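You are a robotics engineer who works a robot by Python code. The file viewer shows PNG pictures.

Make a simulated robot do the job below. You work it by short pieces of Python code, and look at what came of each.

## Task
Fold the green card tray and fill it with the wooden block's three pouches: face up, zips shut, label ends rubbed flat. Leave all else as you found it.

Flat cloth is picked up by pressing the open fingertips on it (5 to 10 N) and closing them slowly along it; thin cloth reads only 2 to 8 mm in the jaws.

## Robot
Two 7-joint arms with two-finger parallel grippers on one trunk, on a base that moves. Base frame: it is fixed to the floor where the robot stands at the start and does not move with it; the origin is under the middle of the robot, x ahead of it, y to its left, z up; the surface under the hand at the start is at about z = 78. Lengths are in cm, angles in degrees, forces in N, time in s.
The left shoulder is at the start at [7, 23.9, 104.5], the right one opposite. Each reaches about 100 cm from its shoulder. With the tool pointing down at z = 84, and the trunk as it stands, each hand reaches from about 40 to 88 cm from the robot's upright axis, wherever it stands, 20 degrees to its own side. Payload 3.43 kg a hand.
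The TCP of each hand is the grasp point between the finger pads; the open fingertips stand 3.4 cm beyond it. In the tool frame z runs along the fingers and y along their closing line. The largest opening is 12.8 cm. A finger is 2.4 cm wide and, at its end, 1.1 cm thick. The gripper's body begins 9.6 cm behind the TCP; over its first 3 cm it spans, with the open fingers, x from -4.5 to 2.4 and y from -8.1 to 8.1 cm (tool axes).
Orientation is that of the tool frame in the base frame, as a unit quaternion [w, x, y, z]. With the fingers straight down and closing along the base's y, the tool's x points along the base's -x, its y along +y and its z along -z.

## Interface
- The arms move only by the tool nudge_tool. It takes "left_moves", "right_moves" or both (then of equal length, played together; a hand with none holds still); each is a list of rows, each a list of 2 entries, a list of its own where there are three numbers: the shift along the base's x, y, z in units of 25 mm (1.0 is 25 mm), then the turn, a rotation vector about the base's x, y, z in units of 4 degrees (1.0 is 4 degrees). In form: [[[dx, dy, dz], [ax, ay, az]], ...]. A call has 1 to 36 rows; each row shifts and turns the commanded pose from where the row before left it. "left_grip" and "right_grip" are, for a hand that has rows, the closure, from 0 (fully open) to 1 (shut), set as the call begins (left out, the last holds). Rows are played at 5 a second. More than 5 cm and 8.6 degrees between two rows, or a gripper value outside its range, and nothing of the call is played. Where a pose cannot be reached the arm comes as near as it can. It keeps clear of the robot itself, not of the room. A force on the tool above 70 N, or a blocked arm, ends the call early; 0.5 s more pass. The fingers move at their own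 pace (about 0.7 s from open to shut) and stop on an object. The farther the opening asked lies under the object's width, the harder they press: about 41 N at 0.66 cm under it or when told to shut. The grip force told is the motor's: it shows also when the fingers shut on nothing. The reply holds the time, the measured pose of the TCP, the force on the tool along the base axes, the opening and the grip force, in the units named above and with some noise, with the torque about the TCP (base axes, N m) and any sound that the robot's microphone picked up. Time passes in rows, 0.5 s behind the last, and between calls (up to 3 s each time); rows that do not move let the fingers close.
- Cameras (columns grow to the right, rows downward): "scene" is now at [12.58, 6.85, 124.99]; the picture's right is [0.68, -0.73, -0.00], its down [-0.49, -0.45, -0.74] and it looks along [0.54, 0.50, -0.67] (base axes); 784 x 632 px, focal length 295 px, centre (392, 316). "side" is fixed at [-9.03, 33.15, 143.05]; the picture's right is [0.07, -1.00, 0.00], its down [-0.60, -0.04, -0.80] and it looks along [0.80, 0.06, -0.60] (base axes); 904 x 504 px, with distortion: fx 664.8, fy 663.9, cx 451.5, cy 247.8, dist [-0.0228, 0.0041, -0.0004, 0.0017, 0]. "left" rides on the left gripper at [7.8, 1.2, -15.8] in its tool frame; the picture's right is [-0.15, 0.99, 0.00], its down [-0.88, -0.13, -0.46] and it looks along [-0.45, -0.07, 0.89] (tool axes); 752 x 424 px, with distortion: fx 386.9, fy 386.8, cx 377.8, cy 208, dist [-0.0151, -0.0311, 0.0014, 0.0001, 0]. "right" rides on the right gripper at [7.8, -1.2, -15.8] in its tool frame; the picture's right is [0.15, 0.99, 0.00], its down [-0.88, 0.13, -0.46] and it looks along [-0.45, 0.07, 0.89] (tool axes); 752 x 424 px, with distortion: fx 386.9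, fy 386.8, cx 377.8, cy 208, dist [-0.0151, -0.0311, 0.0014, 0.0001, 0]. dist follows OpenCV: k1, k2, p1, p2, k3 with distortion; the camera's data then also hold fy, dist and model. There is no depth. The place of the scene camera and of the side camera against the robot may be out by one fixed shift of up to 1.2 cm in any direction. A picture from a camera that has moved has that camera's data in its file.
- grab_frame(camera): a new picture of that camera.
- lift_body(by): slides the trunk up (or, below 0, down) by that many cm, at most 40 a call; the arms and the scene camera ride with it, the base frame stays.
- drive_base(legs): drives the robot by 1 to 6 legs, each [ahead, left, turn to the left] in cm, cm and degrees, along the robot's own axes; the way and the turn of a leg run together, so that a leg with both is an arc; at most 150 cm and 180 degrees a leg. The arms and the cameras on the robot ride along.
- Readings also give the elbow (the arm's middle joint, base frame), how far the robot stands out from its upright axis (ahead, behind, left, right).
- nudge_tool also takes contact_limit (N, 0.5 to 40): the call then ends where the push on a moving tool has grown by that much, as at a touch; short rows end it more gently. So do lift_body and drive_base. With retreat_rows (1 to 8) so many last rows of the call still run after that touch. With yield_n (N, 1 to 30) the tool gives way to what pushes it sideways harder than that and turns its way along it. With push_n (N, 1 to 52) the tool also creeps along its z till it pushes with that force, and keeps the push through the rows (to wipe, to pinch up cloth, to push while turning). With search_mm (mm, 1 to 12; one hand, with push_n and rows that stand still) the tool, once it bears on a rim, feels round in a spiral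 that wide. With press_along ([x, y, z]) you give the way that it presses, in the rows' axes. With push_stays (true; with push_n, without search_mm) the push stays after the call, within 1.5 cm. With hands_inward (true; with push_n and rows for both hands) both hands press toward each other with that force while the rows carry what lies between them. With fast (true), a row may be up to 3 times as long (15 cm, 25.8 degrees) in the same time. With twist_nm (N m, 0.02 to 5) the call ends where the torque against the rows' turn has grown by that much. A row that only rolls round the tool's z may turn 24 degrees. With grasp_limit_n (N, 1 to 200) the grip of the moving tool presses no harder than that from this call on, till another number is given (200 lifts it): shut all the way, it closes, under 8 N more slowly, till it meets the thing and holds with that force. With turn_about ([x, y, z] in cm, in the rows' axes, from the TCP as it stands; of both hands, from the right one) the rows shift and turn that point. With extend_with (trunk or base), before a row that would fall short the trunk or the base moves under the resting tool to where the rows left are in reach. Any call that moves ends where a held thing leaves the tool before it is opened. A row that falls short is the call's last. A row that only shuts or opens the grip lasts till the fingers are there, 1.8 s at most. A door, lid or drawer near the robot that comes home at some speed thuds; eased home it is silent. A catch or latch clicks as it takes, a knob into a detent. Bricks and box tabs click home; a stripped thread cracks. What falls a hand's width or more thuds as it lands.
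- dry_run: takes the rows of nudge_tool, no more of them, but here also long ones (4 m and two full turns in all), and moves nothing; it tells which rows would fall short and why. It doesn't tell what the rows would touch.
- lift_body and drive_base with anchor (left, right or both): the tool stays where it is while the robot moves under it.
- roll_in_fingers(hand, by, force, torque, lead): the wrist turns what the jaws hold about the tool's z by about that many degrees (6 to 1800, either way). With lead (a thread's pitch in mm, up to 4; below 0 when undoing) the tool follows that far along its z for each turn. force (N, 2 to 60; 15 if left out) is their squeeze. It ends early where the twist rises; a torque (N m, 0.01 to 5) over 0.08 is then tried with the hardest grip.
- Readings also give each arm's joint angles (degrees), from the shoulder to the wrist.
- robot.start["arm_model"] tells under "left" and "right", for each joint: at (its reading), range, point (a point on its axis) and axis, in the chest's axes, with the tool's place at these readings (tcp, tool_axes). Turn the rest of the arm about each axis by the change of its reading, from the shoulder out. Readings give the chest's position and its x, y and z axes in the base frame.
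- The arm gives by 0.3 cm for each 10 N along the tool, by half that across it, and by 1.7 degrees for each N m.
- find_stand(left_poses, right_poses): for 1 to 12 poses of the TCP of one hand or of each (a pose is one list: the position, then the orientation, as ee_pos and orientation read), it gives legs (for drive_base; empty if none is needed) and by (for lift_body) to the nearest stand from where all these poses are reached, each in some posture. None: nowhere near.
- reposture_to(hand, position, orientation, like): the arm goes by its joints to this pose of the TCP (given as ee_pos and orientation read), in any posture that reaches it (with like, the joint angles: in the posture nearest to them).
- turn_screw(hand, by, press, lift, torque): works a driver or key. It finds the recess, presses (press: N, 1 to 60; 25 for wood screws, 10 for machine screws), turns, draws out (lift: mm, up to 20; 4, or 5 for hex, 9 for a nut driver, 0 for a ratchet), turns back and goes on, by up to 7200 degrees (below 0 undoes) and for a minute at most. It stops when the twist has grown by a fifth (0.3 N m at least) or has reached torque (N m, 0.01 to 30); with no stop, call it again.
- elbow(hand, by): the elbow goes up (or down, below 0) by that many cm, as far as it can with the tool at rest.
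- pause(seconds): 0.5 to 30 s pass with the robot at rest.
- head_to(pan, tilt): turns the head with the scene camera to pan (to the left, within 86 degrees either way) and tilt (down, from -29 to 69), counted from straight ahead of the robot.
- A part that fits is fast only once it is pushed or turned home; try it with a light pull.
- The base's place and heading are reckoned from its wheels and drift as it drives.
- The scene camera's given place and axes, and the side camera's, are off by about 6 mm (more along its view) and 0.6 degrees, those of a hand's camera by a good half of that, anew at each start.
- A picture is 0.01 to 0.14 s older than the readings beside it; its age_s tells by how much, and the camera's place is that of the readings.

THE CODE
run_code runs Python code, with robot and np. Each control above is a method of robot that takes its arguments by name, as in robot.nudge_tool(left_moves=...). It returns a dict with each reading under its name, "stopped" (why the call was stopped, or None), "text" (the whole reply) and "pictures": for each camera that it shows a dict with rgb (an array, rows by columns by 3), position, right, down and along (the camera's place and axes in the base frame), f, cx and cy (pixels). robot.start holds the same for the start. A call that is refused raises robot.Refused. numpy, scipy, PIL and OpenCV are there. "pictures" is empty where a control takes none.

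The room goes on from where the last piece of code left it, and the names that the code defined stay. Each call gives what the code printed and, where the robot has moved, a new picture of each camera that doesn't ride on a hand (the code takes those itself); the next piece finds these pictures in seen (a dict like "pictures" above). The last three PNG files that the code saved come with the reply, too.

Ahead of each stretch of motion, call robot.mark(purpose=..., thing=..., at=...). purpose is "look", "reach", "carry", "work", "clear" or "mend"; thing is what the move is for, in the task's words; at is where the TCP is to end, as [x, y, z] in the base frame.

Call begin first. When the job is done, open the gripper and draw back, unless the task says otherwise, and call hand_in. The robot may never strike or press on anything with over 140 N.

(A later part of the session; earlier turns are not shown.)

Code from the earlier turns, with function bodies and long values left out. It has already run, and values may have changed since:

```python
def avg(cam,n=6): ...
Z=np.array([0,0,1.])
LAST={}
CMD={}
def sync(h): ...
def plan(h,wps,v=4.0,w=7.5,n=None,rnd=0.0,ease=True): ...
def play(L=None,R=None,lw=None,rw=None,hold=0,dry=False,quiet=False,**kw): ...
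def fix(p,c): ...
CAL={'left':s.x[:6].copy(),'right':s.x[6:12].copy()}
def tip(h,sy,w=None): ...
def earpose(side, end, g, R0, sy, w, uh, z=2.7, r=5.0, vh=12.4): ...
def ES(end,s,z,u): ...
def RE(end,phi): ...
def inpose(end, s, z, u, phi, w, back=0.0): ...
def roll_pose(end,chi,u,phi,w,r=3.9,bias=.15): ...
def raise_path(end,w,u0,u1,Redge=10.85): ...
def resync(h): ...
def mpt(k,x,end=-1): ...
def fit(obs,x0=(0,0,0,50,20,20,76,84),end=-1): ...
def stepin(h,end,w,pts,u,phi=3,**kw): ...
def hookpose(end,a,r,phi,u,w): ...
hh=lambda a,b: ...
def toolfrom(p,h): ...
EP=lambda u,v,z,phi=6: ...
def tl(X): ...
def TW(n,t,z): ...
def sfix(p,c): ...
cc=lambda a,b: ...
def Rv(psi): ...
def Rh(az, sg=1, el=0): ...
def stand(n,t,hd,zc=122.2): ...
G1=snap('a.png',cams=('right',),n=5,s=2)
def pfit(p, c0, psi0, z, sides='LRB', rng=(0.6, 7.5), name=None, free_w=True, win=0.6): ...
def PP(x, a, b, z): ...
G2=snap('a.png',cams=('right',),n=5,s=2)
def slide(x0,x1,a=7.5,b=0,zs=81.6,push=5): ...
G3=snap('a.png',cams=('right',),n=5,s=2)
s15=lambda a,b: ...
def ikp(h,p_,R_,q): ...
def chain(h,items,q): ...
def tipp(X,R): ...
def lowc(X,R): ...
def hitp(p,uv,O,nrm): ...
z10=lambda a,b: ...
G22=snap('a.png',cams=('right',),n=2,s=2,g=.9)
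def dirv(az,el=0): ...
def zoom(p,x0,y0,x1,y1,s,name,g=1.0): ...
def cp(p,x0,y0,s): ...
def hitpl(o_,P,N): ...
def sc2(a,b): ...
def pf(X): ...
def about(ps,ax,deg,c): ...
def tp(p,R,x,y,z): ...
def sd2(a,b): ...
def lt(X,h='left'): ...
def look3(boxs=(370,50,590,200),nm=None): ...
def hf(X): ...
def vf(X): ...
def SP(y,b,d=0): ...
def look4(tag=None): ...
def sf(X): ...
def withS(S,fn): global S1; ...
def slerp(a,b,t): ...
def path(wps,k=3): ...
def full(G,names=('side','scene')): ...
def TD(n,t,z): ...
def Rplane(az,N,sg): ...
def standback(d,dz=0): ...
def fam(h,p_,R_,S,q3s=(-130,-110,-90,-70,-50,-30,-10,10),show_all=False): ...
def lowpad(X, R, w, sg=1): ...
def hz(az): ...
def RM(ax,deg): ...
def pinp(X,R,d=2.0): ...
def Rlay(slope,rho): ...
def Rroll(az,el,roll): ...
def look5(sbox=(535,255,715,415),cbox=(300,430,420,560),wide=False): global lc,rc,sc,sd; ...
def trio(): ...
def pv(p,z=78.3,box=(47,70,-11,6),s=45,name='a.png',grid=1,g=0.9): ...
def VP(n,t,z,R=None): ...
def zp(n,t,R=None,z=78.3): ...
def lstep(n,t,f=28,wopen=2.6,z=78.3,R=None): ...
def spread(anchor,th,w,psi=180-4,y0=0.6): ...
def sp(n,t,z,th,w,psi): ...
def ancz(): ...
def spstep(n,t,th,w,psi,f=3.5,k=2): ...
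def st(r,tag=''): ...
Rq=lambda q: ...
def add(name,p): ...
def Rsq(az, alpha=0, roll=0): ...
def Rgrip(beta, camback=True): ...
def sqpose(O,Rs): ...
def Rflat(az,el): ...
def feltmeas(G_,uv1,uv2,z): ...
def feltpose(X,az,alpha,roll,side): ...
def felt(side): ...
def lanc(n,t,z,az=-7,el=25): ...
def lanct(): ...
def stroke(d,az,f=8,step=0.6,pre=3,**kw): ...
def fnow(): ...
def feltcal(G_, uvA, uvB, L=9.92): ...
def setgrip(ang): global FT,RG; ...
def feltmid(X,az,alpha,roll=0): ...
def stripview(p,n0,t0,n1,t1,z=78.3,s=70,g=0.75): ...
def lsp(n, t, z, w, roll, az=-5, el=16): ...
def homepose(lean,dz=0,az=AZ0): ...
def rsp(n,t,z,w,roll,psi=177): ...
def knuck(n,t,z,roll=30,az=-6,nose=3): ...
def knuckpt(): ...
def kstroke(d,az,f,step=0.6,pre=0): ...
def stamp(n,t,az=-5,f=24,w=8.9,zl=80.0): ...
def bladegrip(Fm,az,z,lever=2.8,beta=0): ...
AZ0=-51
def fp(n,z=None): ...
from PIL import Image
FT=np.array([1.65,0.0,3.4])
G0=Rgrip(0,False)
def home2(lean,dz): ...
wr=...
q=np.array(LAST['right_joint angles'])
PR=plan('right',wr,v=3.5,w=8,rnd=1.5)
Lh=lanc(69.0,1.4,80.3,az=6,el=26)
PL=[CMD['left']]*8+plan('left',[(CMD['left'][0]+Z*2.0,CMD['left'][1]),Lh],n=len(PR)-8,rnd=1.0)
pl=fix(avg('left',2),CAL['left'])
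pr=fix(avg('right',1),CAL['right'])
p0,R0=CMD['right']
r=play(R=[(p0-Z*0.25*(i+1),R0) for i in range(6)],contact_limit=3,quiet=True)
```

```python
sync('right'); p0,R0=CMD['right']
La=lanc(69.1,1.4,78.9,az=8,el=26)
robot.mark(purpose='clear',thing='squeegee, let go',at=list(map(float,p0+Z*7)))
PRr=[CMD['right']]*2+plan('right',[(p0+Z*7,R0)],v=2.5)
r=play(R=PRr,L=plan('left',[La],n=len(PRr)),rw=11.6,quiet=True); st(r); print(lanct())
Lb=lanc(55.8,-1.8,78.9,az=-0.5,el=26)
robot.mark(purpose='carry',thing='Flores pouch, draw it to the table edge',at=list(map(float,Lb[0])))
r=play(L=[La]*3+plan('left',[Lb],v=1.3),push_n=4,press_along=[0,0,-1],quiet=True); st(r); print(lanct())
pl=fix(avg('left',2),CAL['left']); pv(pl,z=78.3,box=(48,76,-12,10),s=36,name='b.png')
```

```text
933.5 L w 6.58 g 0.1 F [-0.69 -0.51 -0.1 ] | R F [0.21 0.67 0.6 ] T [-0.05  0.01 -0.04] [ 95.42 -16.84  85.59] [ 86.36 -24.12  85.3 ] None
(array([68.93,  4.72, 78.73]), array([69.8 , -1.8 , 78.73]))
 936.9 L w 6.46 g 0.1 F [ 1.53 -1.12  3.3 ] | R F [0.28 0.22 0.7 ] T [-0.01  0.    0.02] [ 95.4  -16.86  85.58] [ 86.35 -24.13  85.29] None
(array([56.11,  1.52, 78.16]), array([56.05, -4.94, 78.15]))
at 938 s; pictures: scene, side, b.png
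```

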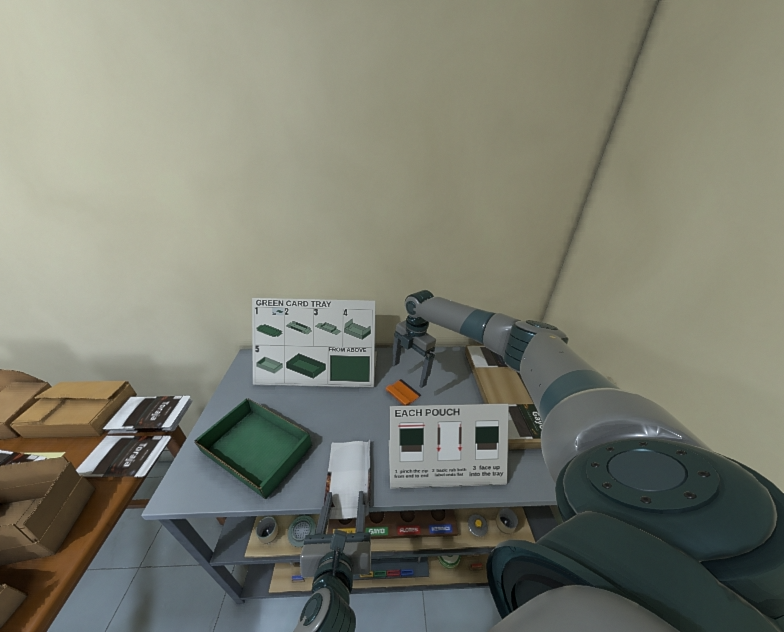

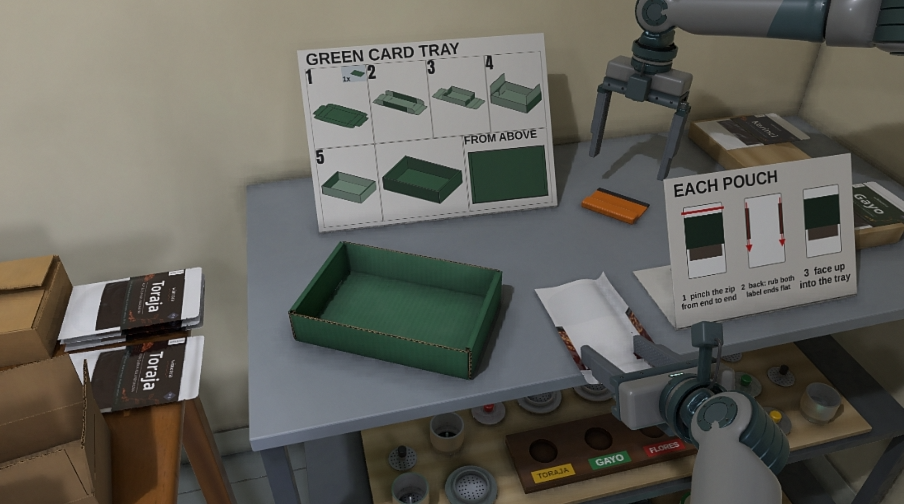

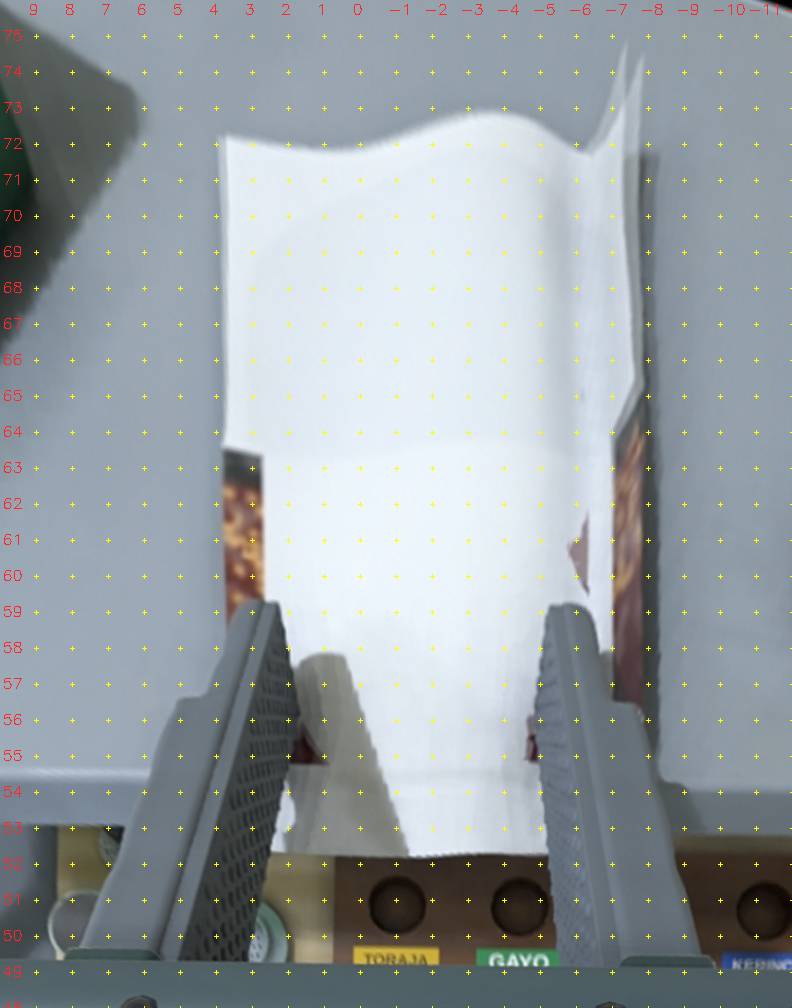

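```python
sync('left'); pL,RL=CMD['left']
RP=Rh(-8,-1)
Lpre=tipp(TW(50.3,3.3,78.3),RP)
wl=[(pL+Z*2.2,RL),tipp(TW(50.5,0,81.5),RM(RL[:,2],35)@Rflat(-3,16)),tipp(TW(49.5,3.0,79.0),RM(RP[:,2],-12)@Rh(-8,-1,3)),Lpre]
Rr=RM(hz(90),3)@Rv(180)
print('tool z',tl(Rr[:,2]))
Rhov=tipp(TW(58.5,2.4,85),Rr)
wr=[tipp(TW(84,-8,87),Rv(150)),tipp(TW(70,0,87),Rv(175)),Rhov]
chain('right',path([CMD['right']]+wr,1),np.array(LAST['right_joint angles'])); chain('left',path([CMD['left']]+wl,1),np.array(LAST['left_joint angles']))
n=16; PL=plan('left',wl,n=n,rnd=1.0); PR=plan('right',wr,n=n,rnd=3); play(L=PL,R=PR,dry=True)
```

```text
tool z [-0.05  0.   -1.  ]
0.1      [ 57.  45. -63.  75.  68. -86. -90.] e 0.00 mg 28 elbow [ 65. -36. 118.] wrist [ 84.  -8. 114.]
1.1      [ 55.  42. -69.  97.  65. -90. -90.] e 0.00 mg 24 elbow [ 64. -33. 115.] wrist [ 70.   0. 114.]
2.1      [ 51.  38. -72. 108.  62. -92. -80.] e 0.00 mg 22 elbow [ 63. -31. 112.] wrist [ 60.   2. 112.]
0.1      [ 14.   8. -75. 100. 147.  51.  57.] e 0.01 mg 16 elbow [ 6. 20. 93.] wrist [32. -1. 93.]
1.1      [ 20.  20. -87. 106. 135.  44.  42.] e 0.00 mg 28 elbow [ 3. 29. 95.] wrist [25.  4. 90.]
2.1      [  25.   21. -100.   90.   96.   50.   40.] e 0.00 mg 43 elbow [ 5. 31. 96.] wrist [23.  7. 80.]
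3.1      [  25.   19. -101.   85.   91.   53.   34.] e 0.00 mg 41 elbow [ 6. 30. 96.] wrist [24.  7. 78.]
every row is in reach
at 938 s; pictures: scene, side
```

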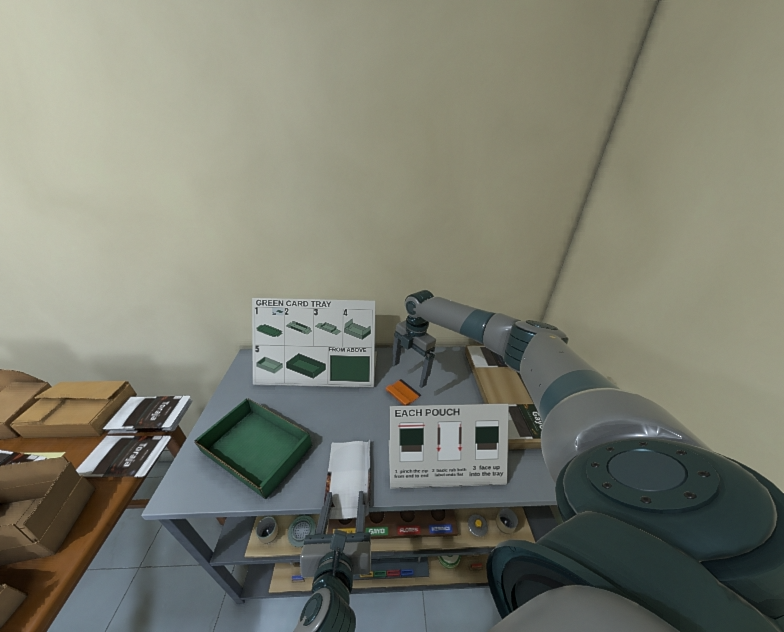

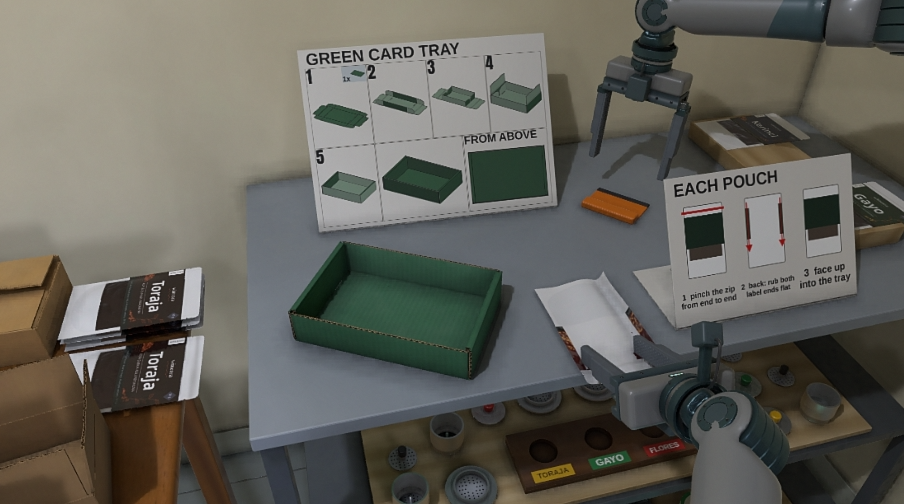

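```python
robot.mark(purpose='reach',thing='Flores pouch, zip corner and label end',at=list(map(float,Lpre[0])))
r=play(L=PL,R=PR,rw=7,hold=1,quiet=True); st(r); print(tl(tip('left',0)))
pl=fix(avg('left',2),CAL['left']); Image.fromarray(pl['rgb']).save('a.png')
pr=fix(avg('right',3),CAL['right']); pv(pr,z=78.3,box=(48,68,-11,8),s=48,name='b.png'); Gb=pr
```

```text
941.4 L w 6.47 g 0.0 F [ 0.51 -0.69 -0.1 ] | R F [-0.16  0.16 -0.9 ] T [ 0.01 -0.01 -0.02] [58.17  5.97 85.22] [58.2  -1.05 85.23] None
[50.26  3.43 78.09]
at 941 s; pictures: scene, side, a.png, b.png
```

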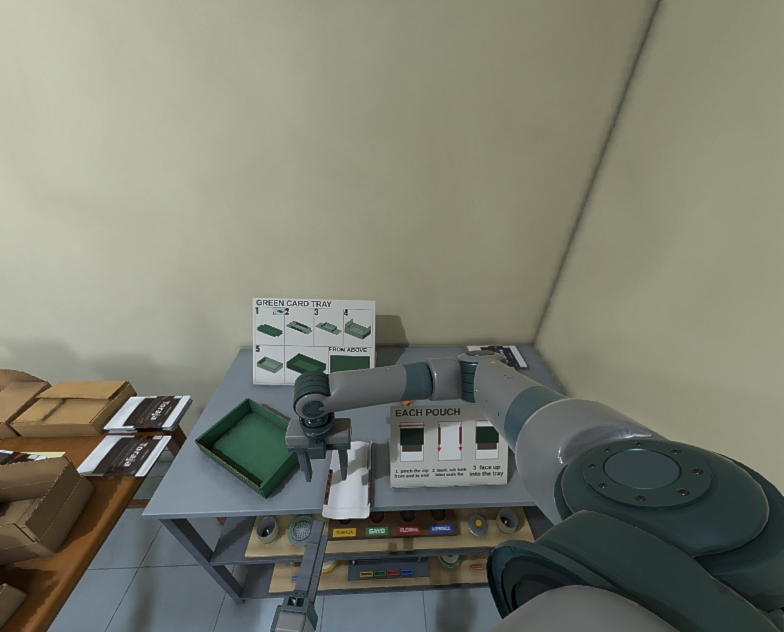

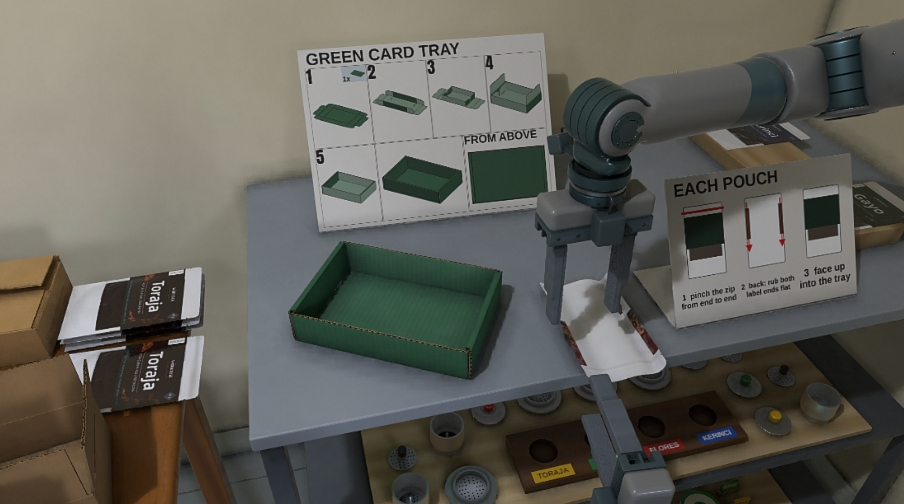

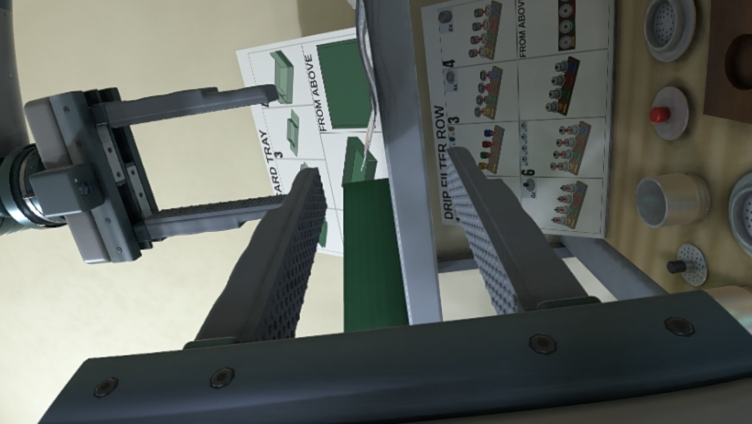

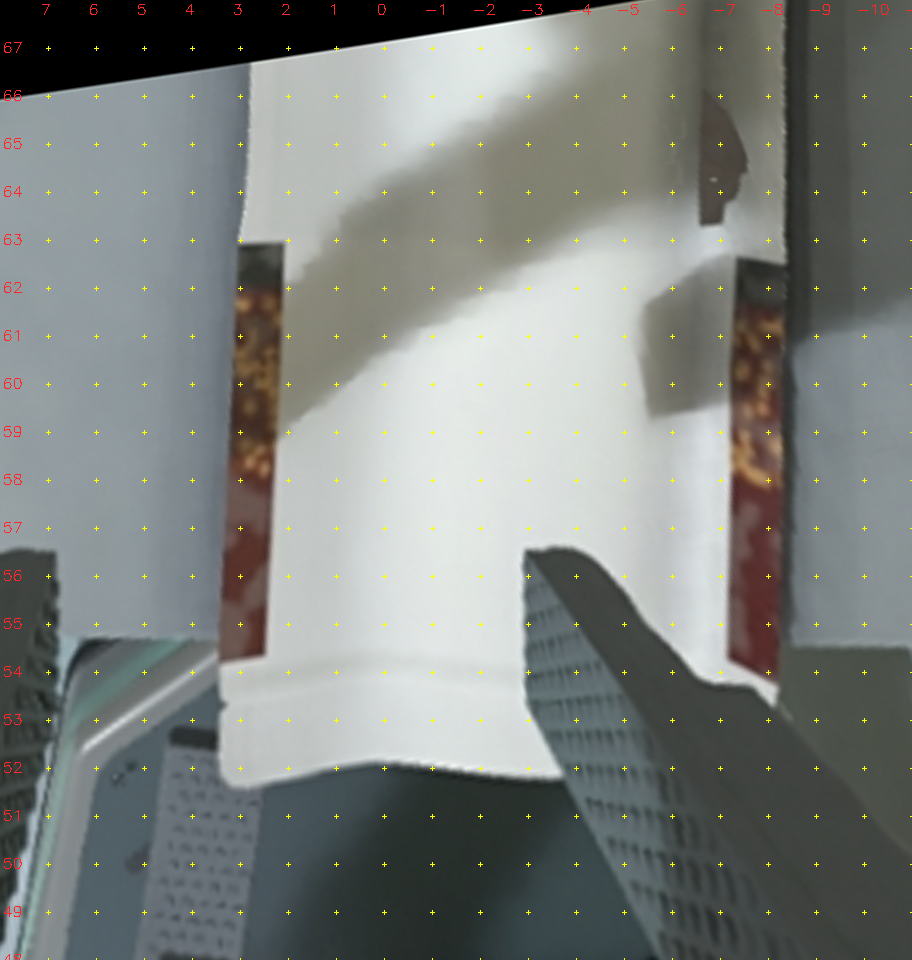

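```python
Lp=tipp(TW(54.2,2.55,78.42),RP)
robot.mark(purpose='reach',thing='Flores pouch, hold its zip corner',at=list(map(float,Lp[0])))
Rst=tipp(TW(56.1,2.6,80.6),Rr)
r=play(L=plan('left',[Lp],n=4),R=plan('right',[Rst],n=4),lw=3.0,rw=0,quiet=True); st(r); print(tl(tip('left',0)))
r=play(L=[Lp]*3,lw=0,grasp_limit_n=30,quiet=True); st(r); print(tl(tip('left',0)))
pl=fix(avg('left',1),CAL['left']); zoom(pl,250,0,500,260,3.5,'a.png')
pr=fix(avg('right',2),CAL['right']); pv(pr,z=78.3,box=(48,66,-11,8),s=48,name='b.png')
```

```text
942.7 L w 3.54 g 0.0 F [-0.16  0.16  0.2 ] | R F [ 0.06 -0.13 -0.9 ] T [ 0.01 -0.01  0.02] [55.8   2.88 80.84] [55.8   2.88 80.84] None
[54.1   2.68 78.26]
 944.4 L w 0.15 g 25.9 F [-0.67  0.21 -0.5 ] | R F [-0.92  0.08  0.2 ] T [-0.02 -0.03 -0.02] [55.81  2.86 80.85] [55.81  2.86 80.85] None
[54.09  2.67 78.26]
at 946 s; pictures: scene, side, a.png, b.png
```

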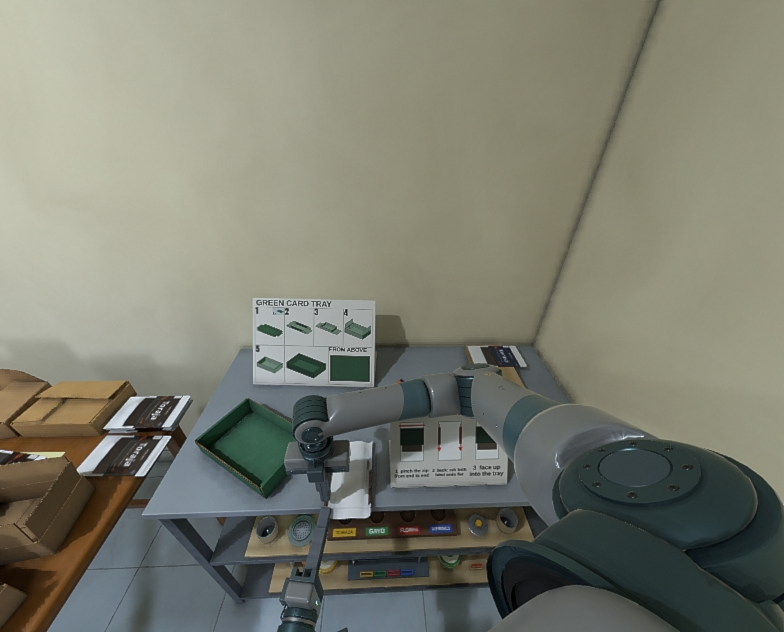

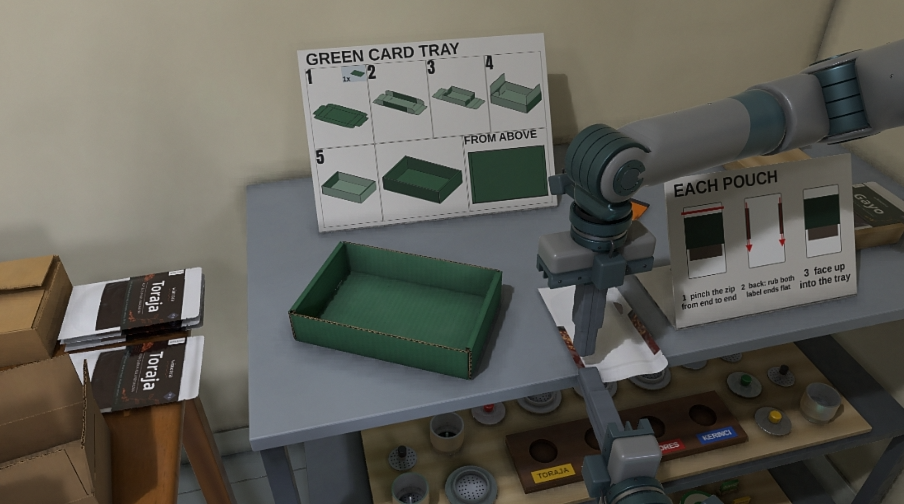

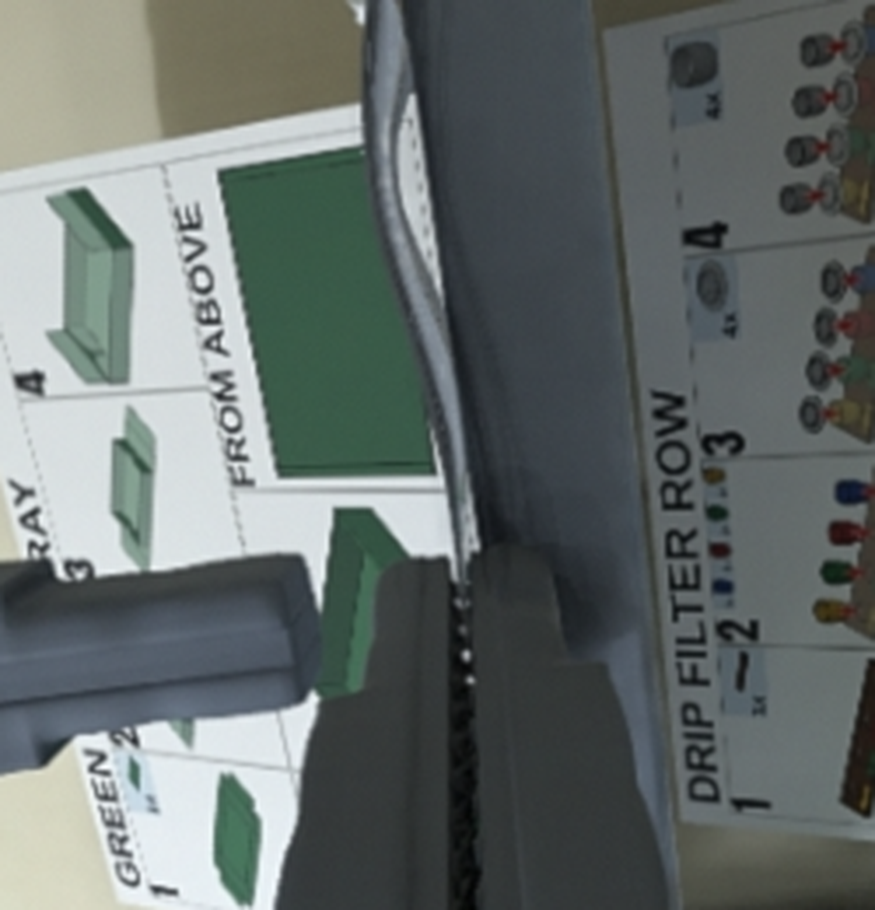

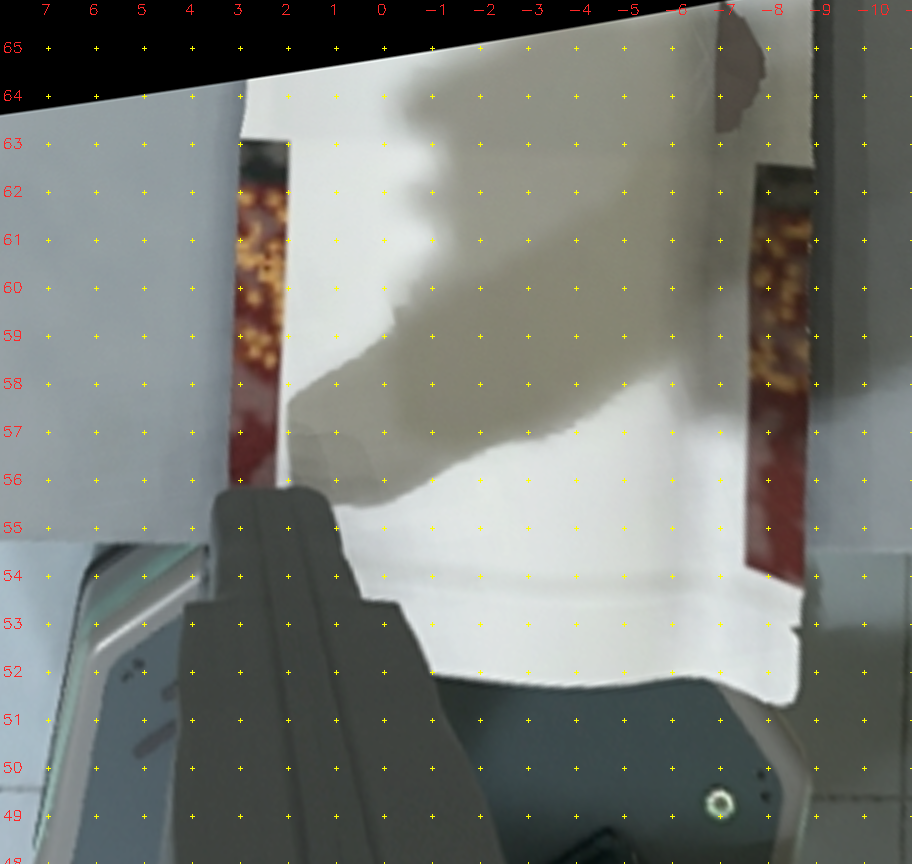

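```python
p0,R0=CMD['right']
pa=p0+TD(-0.1,-0.35,-1.9)
robot.mark(purpose='work',thing='label end, rub it flat',at=list(map(float,pa+hz(-1.7)*9.5)))
r=play(R=[(p0+TD(-0.05,-0.2,-1.0),R0),(pa,R0)],quiet=True); st(r)
ps=[(pa,R0)]*3+[(pa+hz(-1.7)*0.6*(i+1),R0) for i in range(8)]
r=play(R=ps,push_n=8,press_along=[0,0,-1],quiet=True); st(r); print(tl(tip('left',0)))
pr=fix(avg('right',1),CAL['right']); pv(pr,z=78.3,box=(48,70,-11,8),s=40,name='b.png')
```

```text
947.0 L w 0.16 g 25.7 F [-0.5  -0.26  0.1 ] | R F [-0.47 -0.16 -0.3 ] T [-0.01  0.03  0.  ] [55.89  2.43 79.09] [55.89  2.43 79.09] None
 949.8 L w 0.16 g 25.7 F [ 3.38  0.7  -0.1 ] | R F [-6.99 -0.17  8.5 ] T [ 0.    0.18 -0.05] [60.25  2.33 78.25] [60.25  2.33 78.25] None
[54.25  2.66 78.28]
at 950 s; pictures: scene, side, b.png
```

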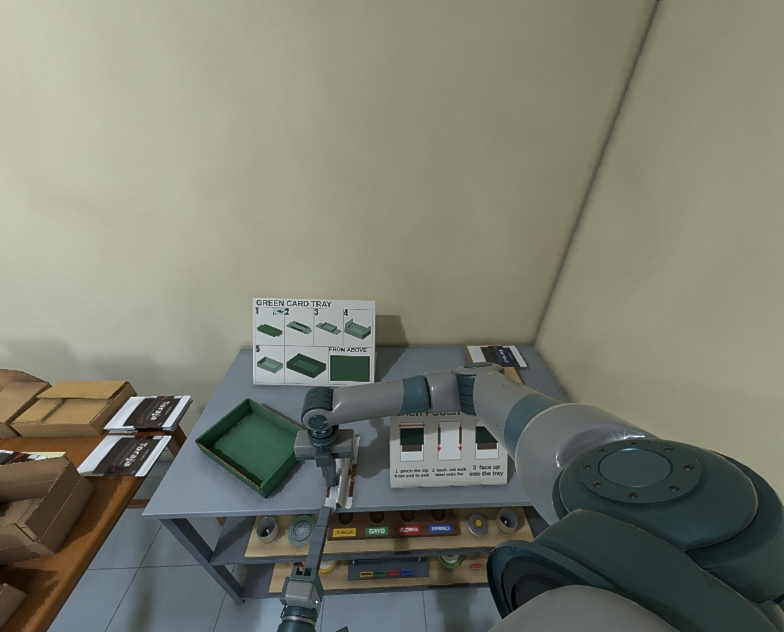

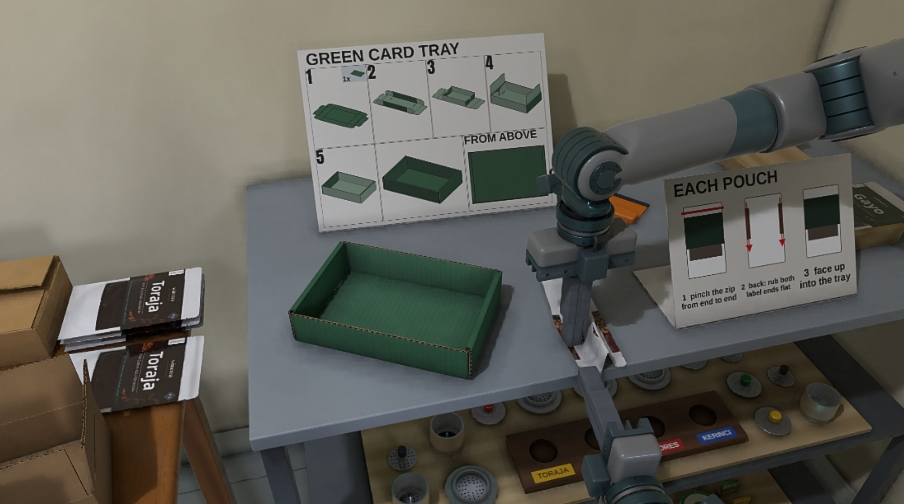

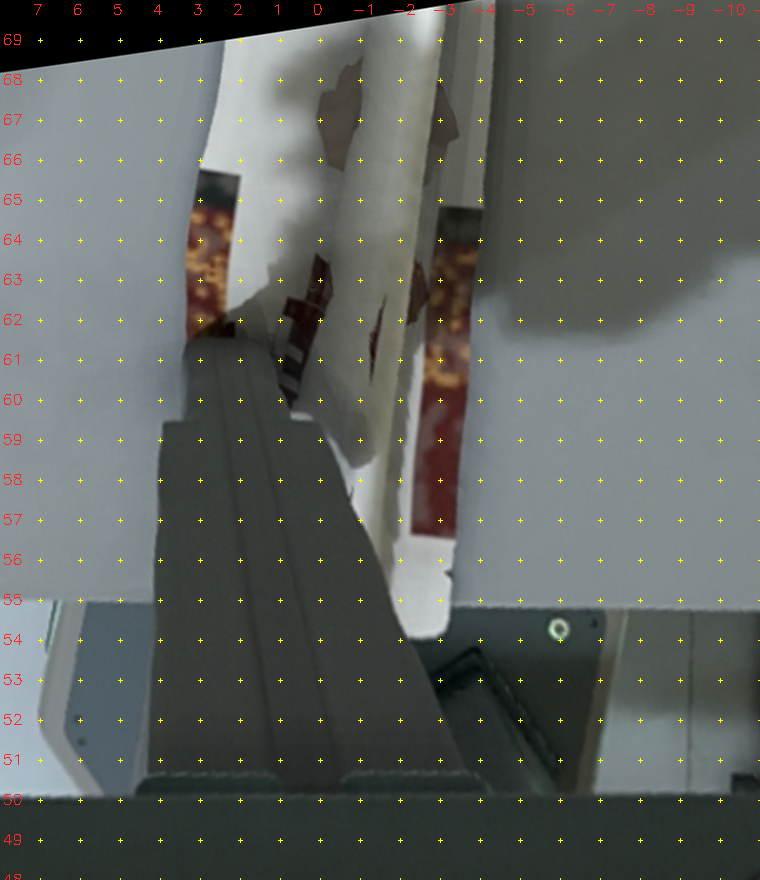

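```python
p0,R0=CMD['right']
ps=[(p0+hz(-1.7)*0.8*(i+1),R0) for i in range(10)]
robot.mark(purpose='work',thing='label end, rub it flat',at=list(map(float,ps[-1][0])))
r=play(R=ps,push_n=6,press_along=[0,0,-1],quiet=True); st(r); print(tl(tip('left',0)))
pr=fix(avg('right',1),CAL['right']); pv(pr,z=78.3,box=(50,76,-11,8),s=36,name='a.png')
p0,R0=CMD['right']
r=play(R=plan('right',[(p0+Z*4.5,R0)],n=3),rw=7,quiet=True); st(r)
pr=fix(avg('right',2),CAL['right']); pv(pr,z=78.3,box=(50,76,-11,8),s=40,name='b.png')
```

```text
953.1 L w 0.0 g 40.3 F [ 3.95 -0.11  0.7 ] | R F [-5.84 -0.86  6.1 ] T [0.05 0.17 0.  ] [68.28  2.   78.2 ] [68.28  2.   78.2 ] None
[54.25  2.63 78.22]
 955.1 L w 0.0 g 40.5 F [-0.16 -0.16  0.2 ] | R F [-0.28 -0.86  0.8 ] T [0.01 0.03 0.  ] [68.5   5.47 82.64] [68.53 -1.52 82.63] None
at 956 s; pictures: scene, side, a.png, b.png
```

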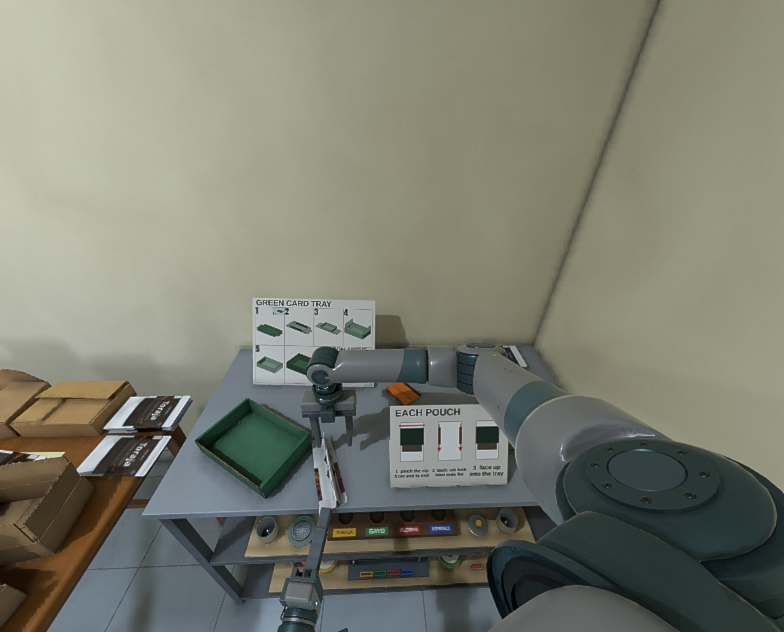

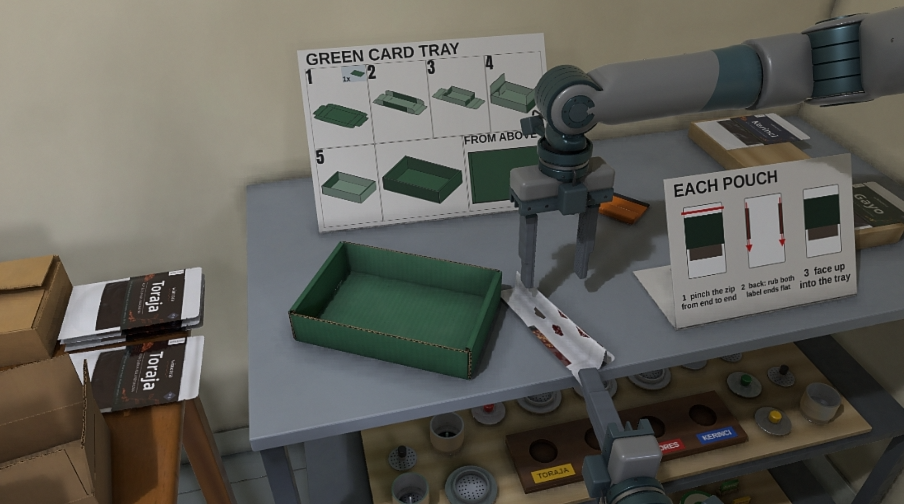

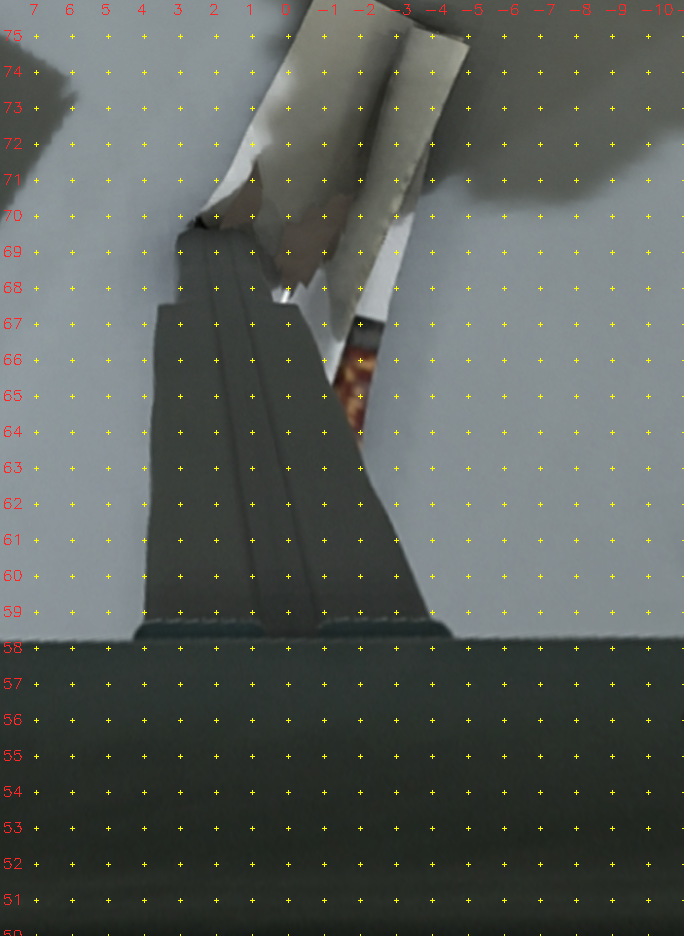

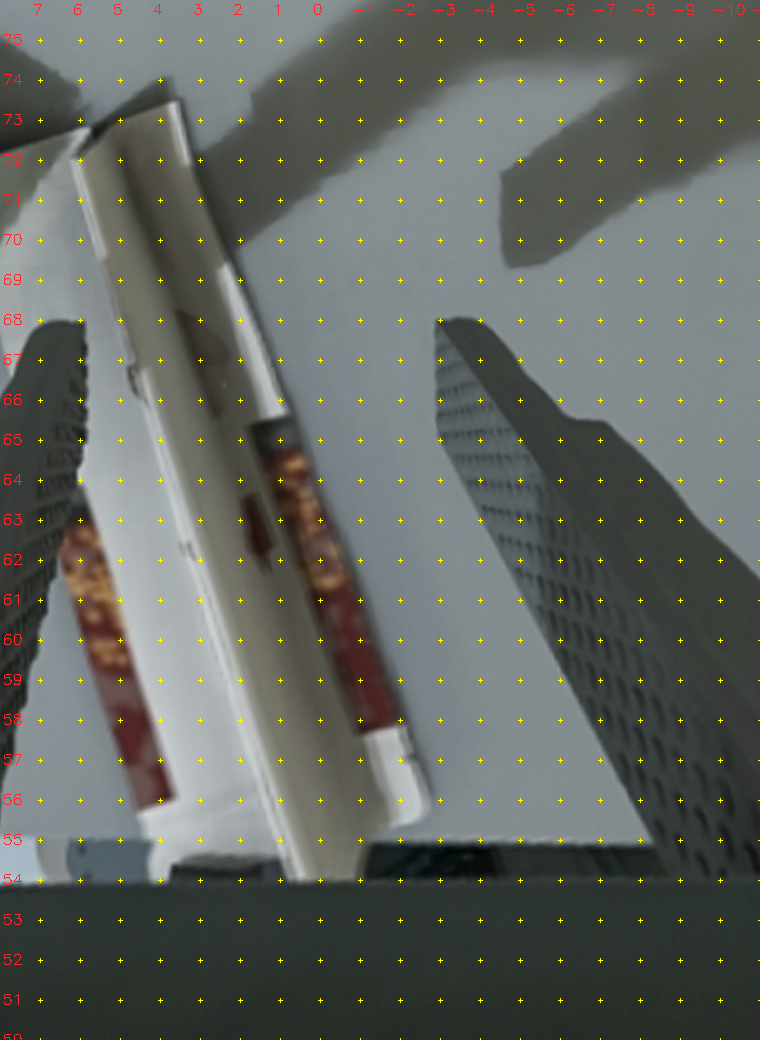

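```python
names=[]
for k,v in list(globals().items()):
    if isinstance(v,dict):
        if 'rgb' in v: names.append((k,v['rgb'].shape[:2],tl(v['position']).round(0)))
        else:
            for kk,vv in v.items():
                if isinstance(vv,dict) and 'rgb' in vv: names.append((k+'.'+str(kk),vv['rgb'].shape[:2],tl(vv['position']).round(0)))
print(len(names))
for n_ in names:
    if n_[1]==(424,752): print(n_[0],n_[2],end='; ')
```

```text
265
p [45. -3. 92.]; B2.left [ 79.  41. 109.]; B2.right [ 73.   9. 109.]; v.left [61. 26. 96.]; v.right [ 79. -11. 111.]; B3.left [78. 40. 97.]; B3.right [74.  8. 99.]; B4.left [78. 40. 97.]; B4.right [ 73.   9. 100.]; B5.left [78. 40. 97.]; B5.right [76.  8. 99.]; B.left [78. 40. 97.]; B.right [75.  9. 98.]; pl [35. -2. 78.]; B6.left [76. 36. 97.]; B6.right [44. 19. 96.]; B7.left [76. 36. 97.]; B7.right [46. 18. 99.]; B8.left [76. 36. 97.]; B8.right [44. 18. 98.]; B9.left [76. 36. 97.]; B9.right [ 62.   9. 101.]; B10.left [76. 36. 97.]; B10.right [ 59.  10. 101.]; B11.left [89. 32. 97.]; B11.right [ 58.  13. 100.]; B12.left [90. 32. 97.]; B12.right [70.  8. 94.]; B13.left [90. 32. 97.]; B13.right [ 79.   4. 106.]; B14.left [ 74.  35. 102.]; B14.right [ 54.  14. 100.]; B15.left [75. 34. 97.]; B15.right [77. -2. 97.]; B16.left [75. 34. 97.]; B16.right [61.  9. 99.]; B17.left [75. 34. 97.]; B17.right [ 67.   5. 104.]; B18.left [75. 34. 97.]; B18.right [ 60.  10. 100.]; B19.left [75. 34. 97.]; B19.right [ 54.  12. 102.]; B20.left [75. 34. 97.]; B20.right [ 65.   7. 100.]; B21.left [75. 34. 97.]; B21.right [ 62.   1. 100.]; B22.left [75. 34. 97.]; B22.right [37.  2. 93.]; B23.left [76. 34. 97.]; B23.right [40.  4. 98.]; B24.left [76. 34. 97.]; B24.right [40.  4. 98.]; B25.right [ 48.   9. 104.]; B26.right [ 52.  17. 105.]; B27.right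 [ 53.  18. 102.]; B28.right [ 53.  18. 102.]; B29.right [ 53.  19. 101.]; B30.right [ 54.  20. 100.]; B31.right [ 54.  19. 100.]; B32.right [54. 19. 99.]; pr [ 78.   3. 101.]; B33.left [73. 51. 99.]; B33.right [56. 23. 98.]; B34.left [79. 48. 99.]; B35.left [93. 39. 99.]; B36.left [87. 44. 99.]; B37.left [74. 60. 94.]; B38.left [73. 60. 97.]; B39.left [ 72.  52. 104.]; B40.left [ 72.  52. 104.]; B40r.right [56. 23. 98.]; B41.left [ 73.  51. 102.]; B41.right [56. 23. 98.]; B42.left [ 81.  45. 103.]; B42.right [56. 23. 98.]; B43.left [ 78.  57. 102.]; B43r.right [56. 23. 98.]; B44.left [76. 56. 99.]; B44r.right [56. 23. 98.]; B45.left [76. 56. 99.]; B45r.right [56. 23. 98.]; B46.left [ 71.  48. 104.]; B46r.right [56. 23. 98.]; B47.left [ 68.  44. 103.]; B47r.right [56. 23. 98.]; B48.left [ 67.  42. 100.]; B48.right [56. 23. 98.]; B49.left [67. 42. 99.]; B49.right [56. 23. 98.]; B50.left [ 67.  42. 100.]; B50.right [56. 23. 98.]; B51.left [ 67.  42. 100.]; B51.right [56. 23. 98.]; B52.left [ 67.  42. 100.]; B52.right [56. 23. 98.]; B53.left [ 67.  42. 109.]; B53.right [ 56.  22. 109.]; B54.left [ 50.  53. 109.]; B54.right [ 50.  30. 109.]; G1.right [ 76. -39. 121.]; Ga [68. -0. 99.]; G2.right [ 89. -58. 104.]; G3.right [ 90. -65. 101.]; G4.right [ 90. -69. 102.]; G5.right [ 90. -69. 100.]; G6.right [ 90. -69.  99.]; G7.right [ 90. -69. 100.]; G8.right [ 90. -69. 100.]; G9.right [ 90. -69. 100.]; G10.right [ 90. -56. 107.]; a9 [ 90. -69. 100.]; a10 [ 90. -56. 107.]; G11.right [ 91. -62. 101.]; G12.right [ 93. -57. 101.]; G13.right [ 93. -21.  99.]; a13 [ 93. -21.  99.]; G14.right [ 94. -28.  93.]; G15.right [ 94. -29.  95.]; G16.right [ 94. -24.  94.]; G17.right [ 94. -39.  97.]; G18.right [ 94. -39.  97.]; G19.right [ 95. -33. 102.]; a19 [ 95. -33. 102.]; G20.right [ 95. -16.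  90.]; a20 [ 95. -16.  90.]; G21.right [ 90. -57. 106.]; G22.right [ 90. -57. 102.]; G23.right [ 90. -57. 102.]; G24.left [49. 24. 96.]; G24.right [ 65.  -3. 117.]; G25.left [ 55.  35. 106.]; G25.right [ 65.   4. 124.]; G26.right [ 65.   4. 124.]; G26.left [ 57.  32. 105.]; G27.left [ 57.  32. 105.]; G27.right [ 65.   4. 124.]; G28.right [ 65.   4. 124.]; G28.left [ 58.  30. 105.]; G29.right [ 65.   4. 124.]; G29.left [ 55.  35. 104.]; f1 [ 62.  38. 105.]; G30.left [60. 29. 96.]; G30.right [ 65.   4. 124.]; G31.left [60. 28. 96.]; G31.right [ 65.   4. 124.]; G32.left [60. 28. 96.]; G32.right [ 76.  -7. 112.]; G33.left [61. 26. 96.]; G33.right [ 76.  -7. 112.]; G34.left [61. 26. 96.]; G34.right [ 79. -11. 111.]; G35.left [61. 26. 96.]; G35.right [ 79. -11. 111.]; G36.right [ 79. -11. 111.]; G36.left [61. 26. 96.]; G37.right [ 79. -11. 111.]; G37.right2 [ 79. -11. 111.]; G38.right [ 89.  -0. 118.]; G38.left [ 60.  40. 100.]; G39.right [ 83.   6. 103.]; G40.right [81.  9. 98.]; G41.right [ 80.  13. 123.]; G41.left [ 57.  44. 100.]; G42.right [ 80.  13. 123.]; G42.left [ 57.  44. 100.]; G43.left [ 61.  37. 105.]; G44.left [ 62.  37. 105.]; G45.right [ 83.   8. 114.]; G46.right [ 83.   7. 119.]; G46.left [ 62.  37. 105.]; G47.right [ 83.   7. 119.]; G47.left [ 62.  37. 105.]; G48.right [ 83.   7. 119.]; G49.right [ 81.   9. 109.]; G49.left [ 62.  37. 105.]; G50.right [ 82.  10. 108.]; G50.left [ 62.  37. 105.]; G51.right [ 82.  10. 108.]; G51.left [ 62.  37. 105.]; G52.right [58.  5. 95.]; G52.left [28. 24. 81.]; G53.right [43.  1. 95.]; G53.left [28. 24. 81.]; G54.right [43.  1. 95.]; G54.left [28. 24. 81.]; G.right [70. -0. 98.]; G.left [35. -6. 78.]; Gpre [66. -7. 98.]; Gold.right [70.  0. 98.]; Gold.left [35. -6. 78.]; Gb [ 67.   4. 104.]; p1 [ 65.  -3. 117.]; Gq [64. -1.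 97.]; Gl [45. -3. 92.]; Gq0 [55. -4. 97.]; Gl0 [40.  0. 94.];
at 956 s; pictures: none, as the robot has not moved
```

```python
ims=[]
for G_ in (G1,G2,G3,G22):
    p=G_['right']; im=(255*(p['rgb']/255.)**0.7).astype(np.uint8); ims.append(im)
Image.fromarray(np.vstack([np.hstack(ims[:2]),np.hstack(ims[2:])])).save('a.png')
```

```text
at 956 s; pictures: a.png
```

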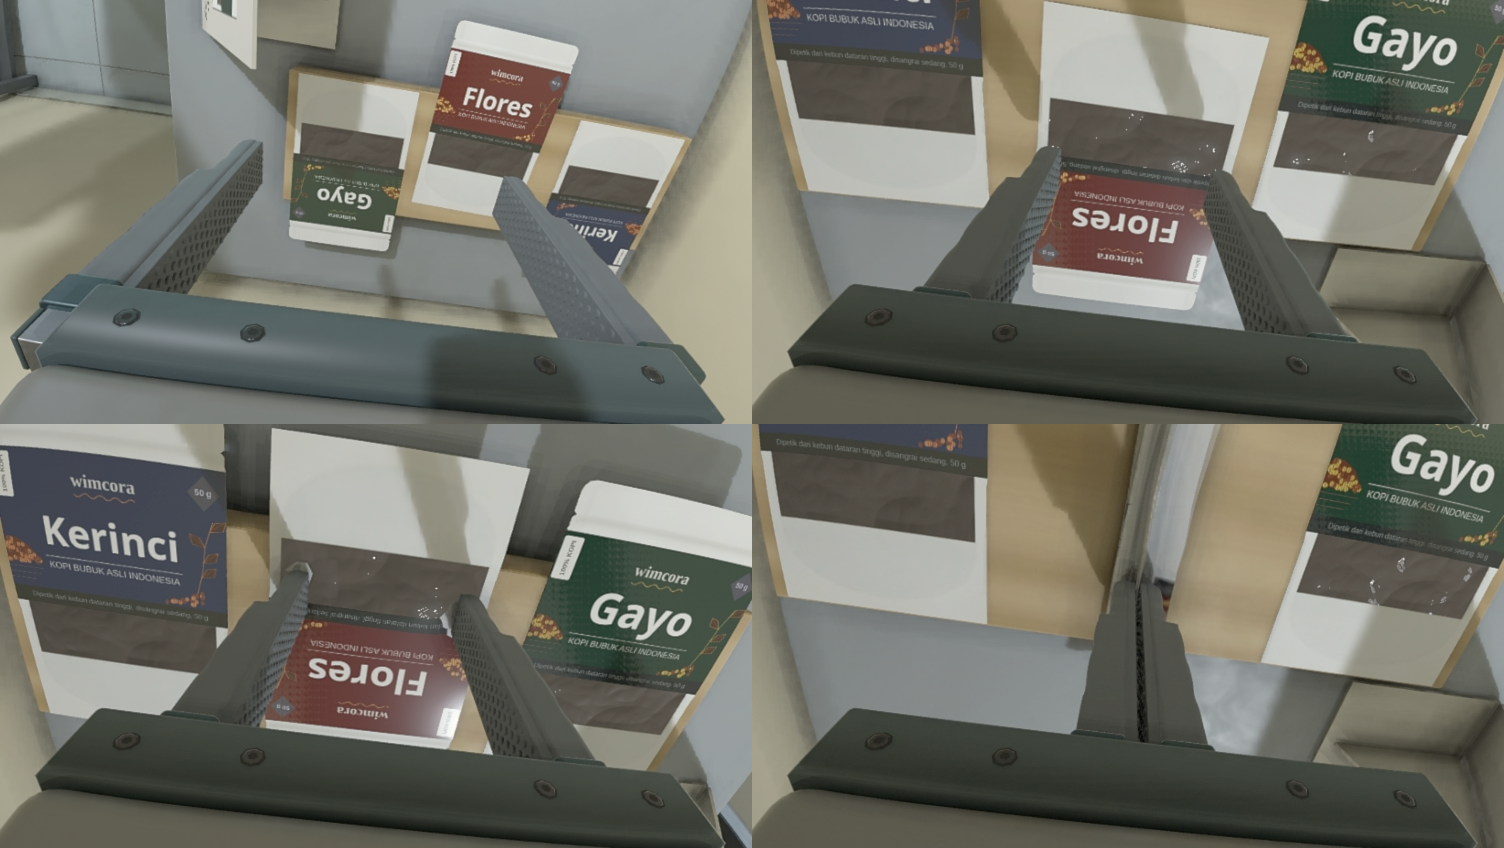

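```python
pl=fix(avg('left',2),CAL['left']); pr=fix(avg('right',2),CAL['right']); ps_=avg('side',3)
Image.fromarray(np.rot90(pl['rgb'][0:260,230:500],-1)).resize((1040,1080),Image.LANCZOS).save('a.png')
Image.fromarray((255*(pr['rgb']/255.)**0.8).astype(np.uint8)).resize((1504,848),Image.LANCZOS).save('b.png')
zoom(ps_,470,240,660,400,5,'c.png',0.8)
```

```text
at 961 s; pictures: a.png, b.png, c.png
```

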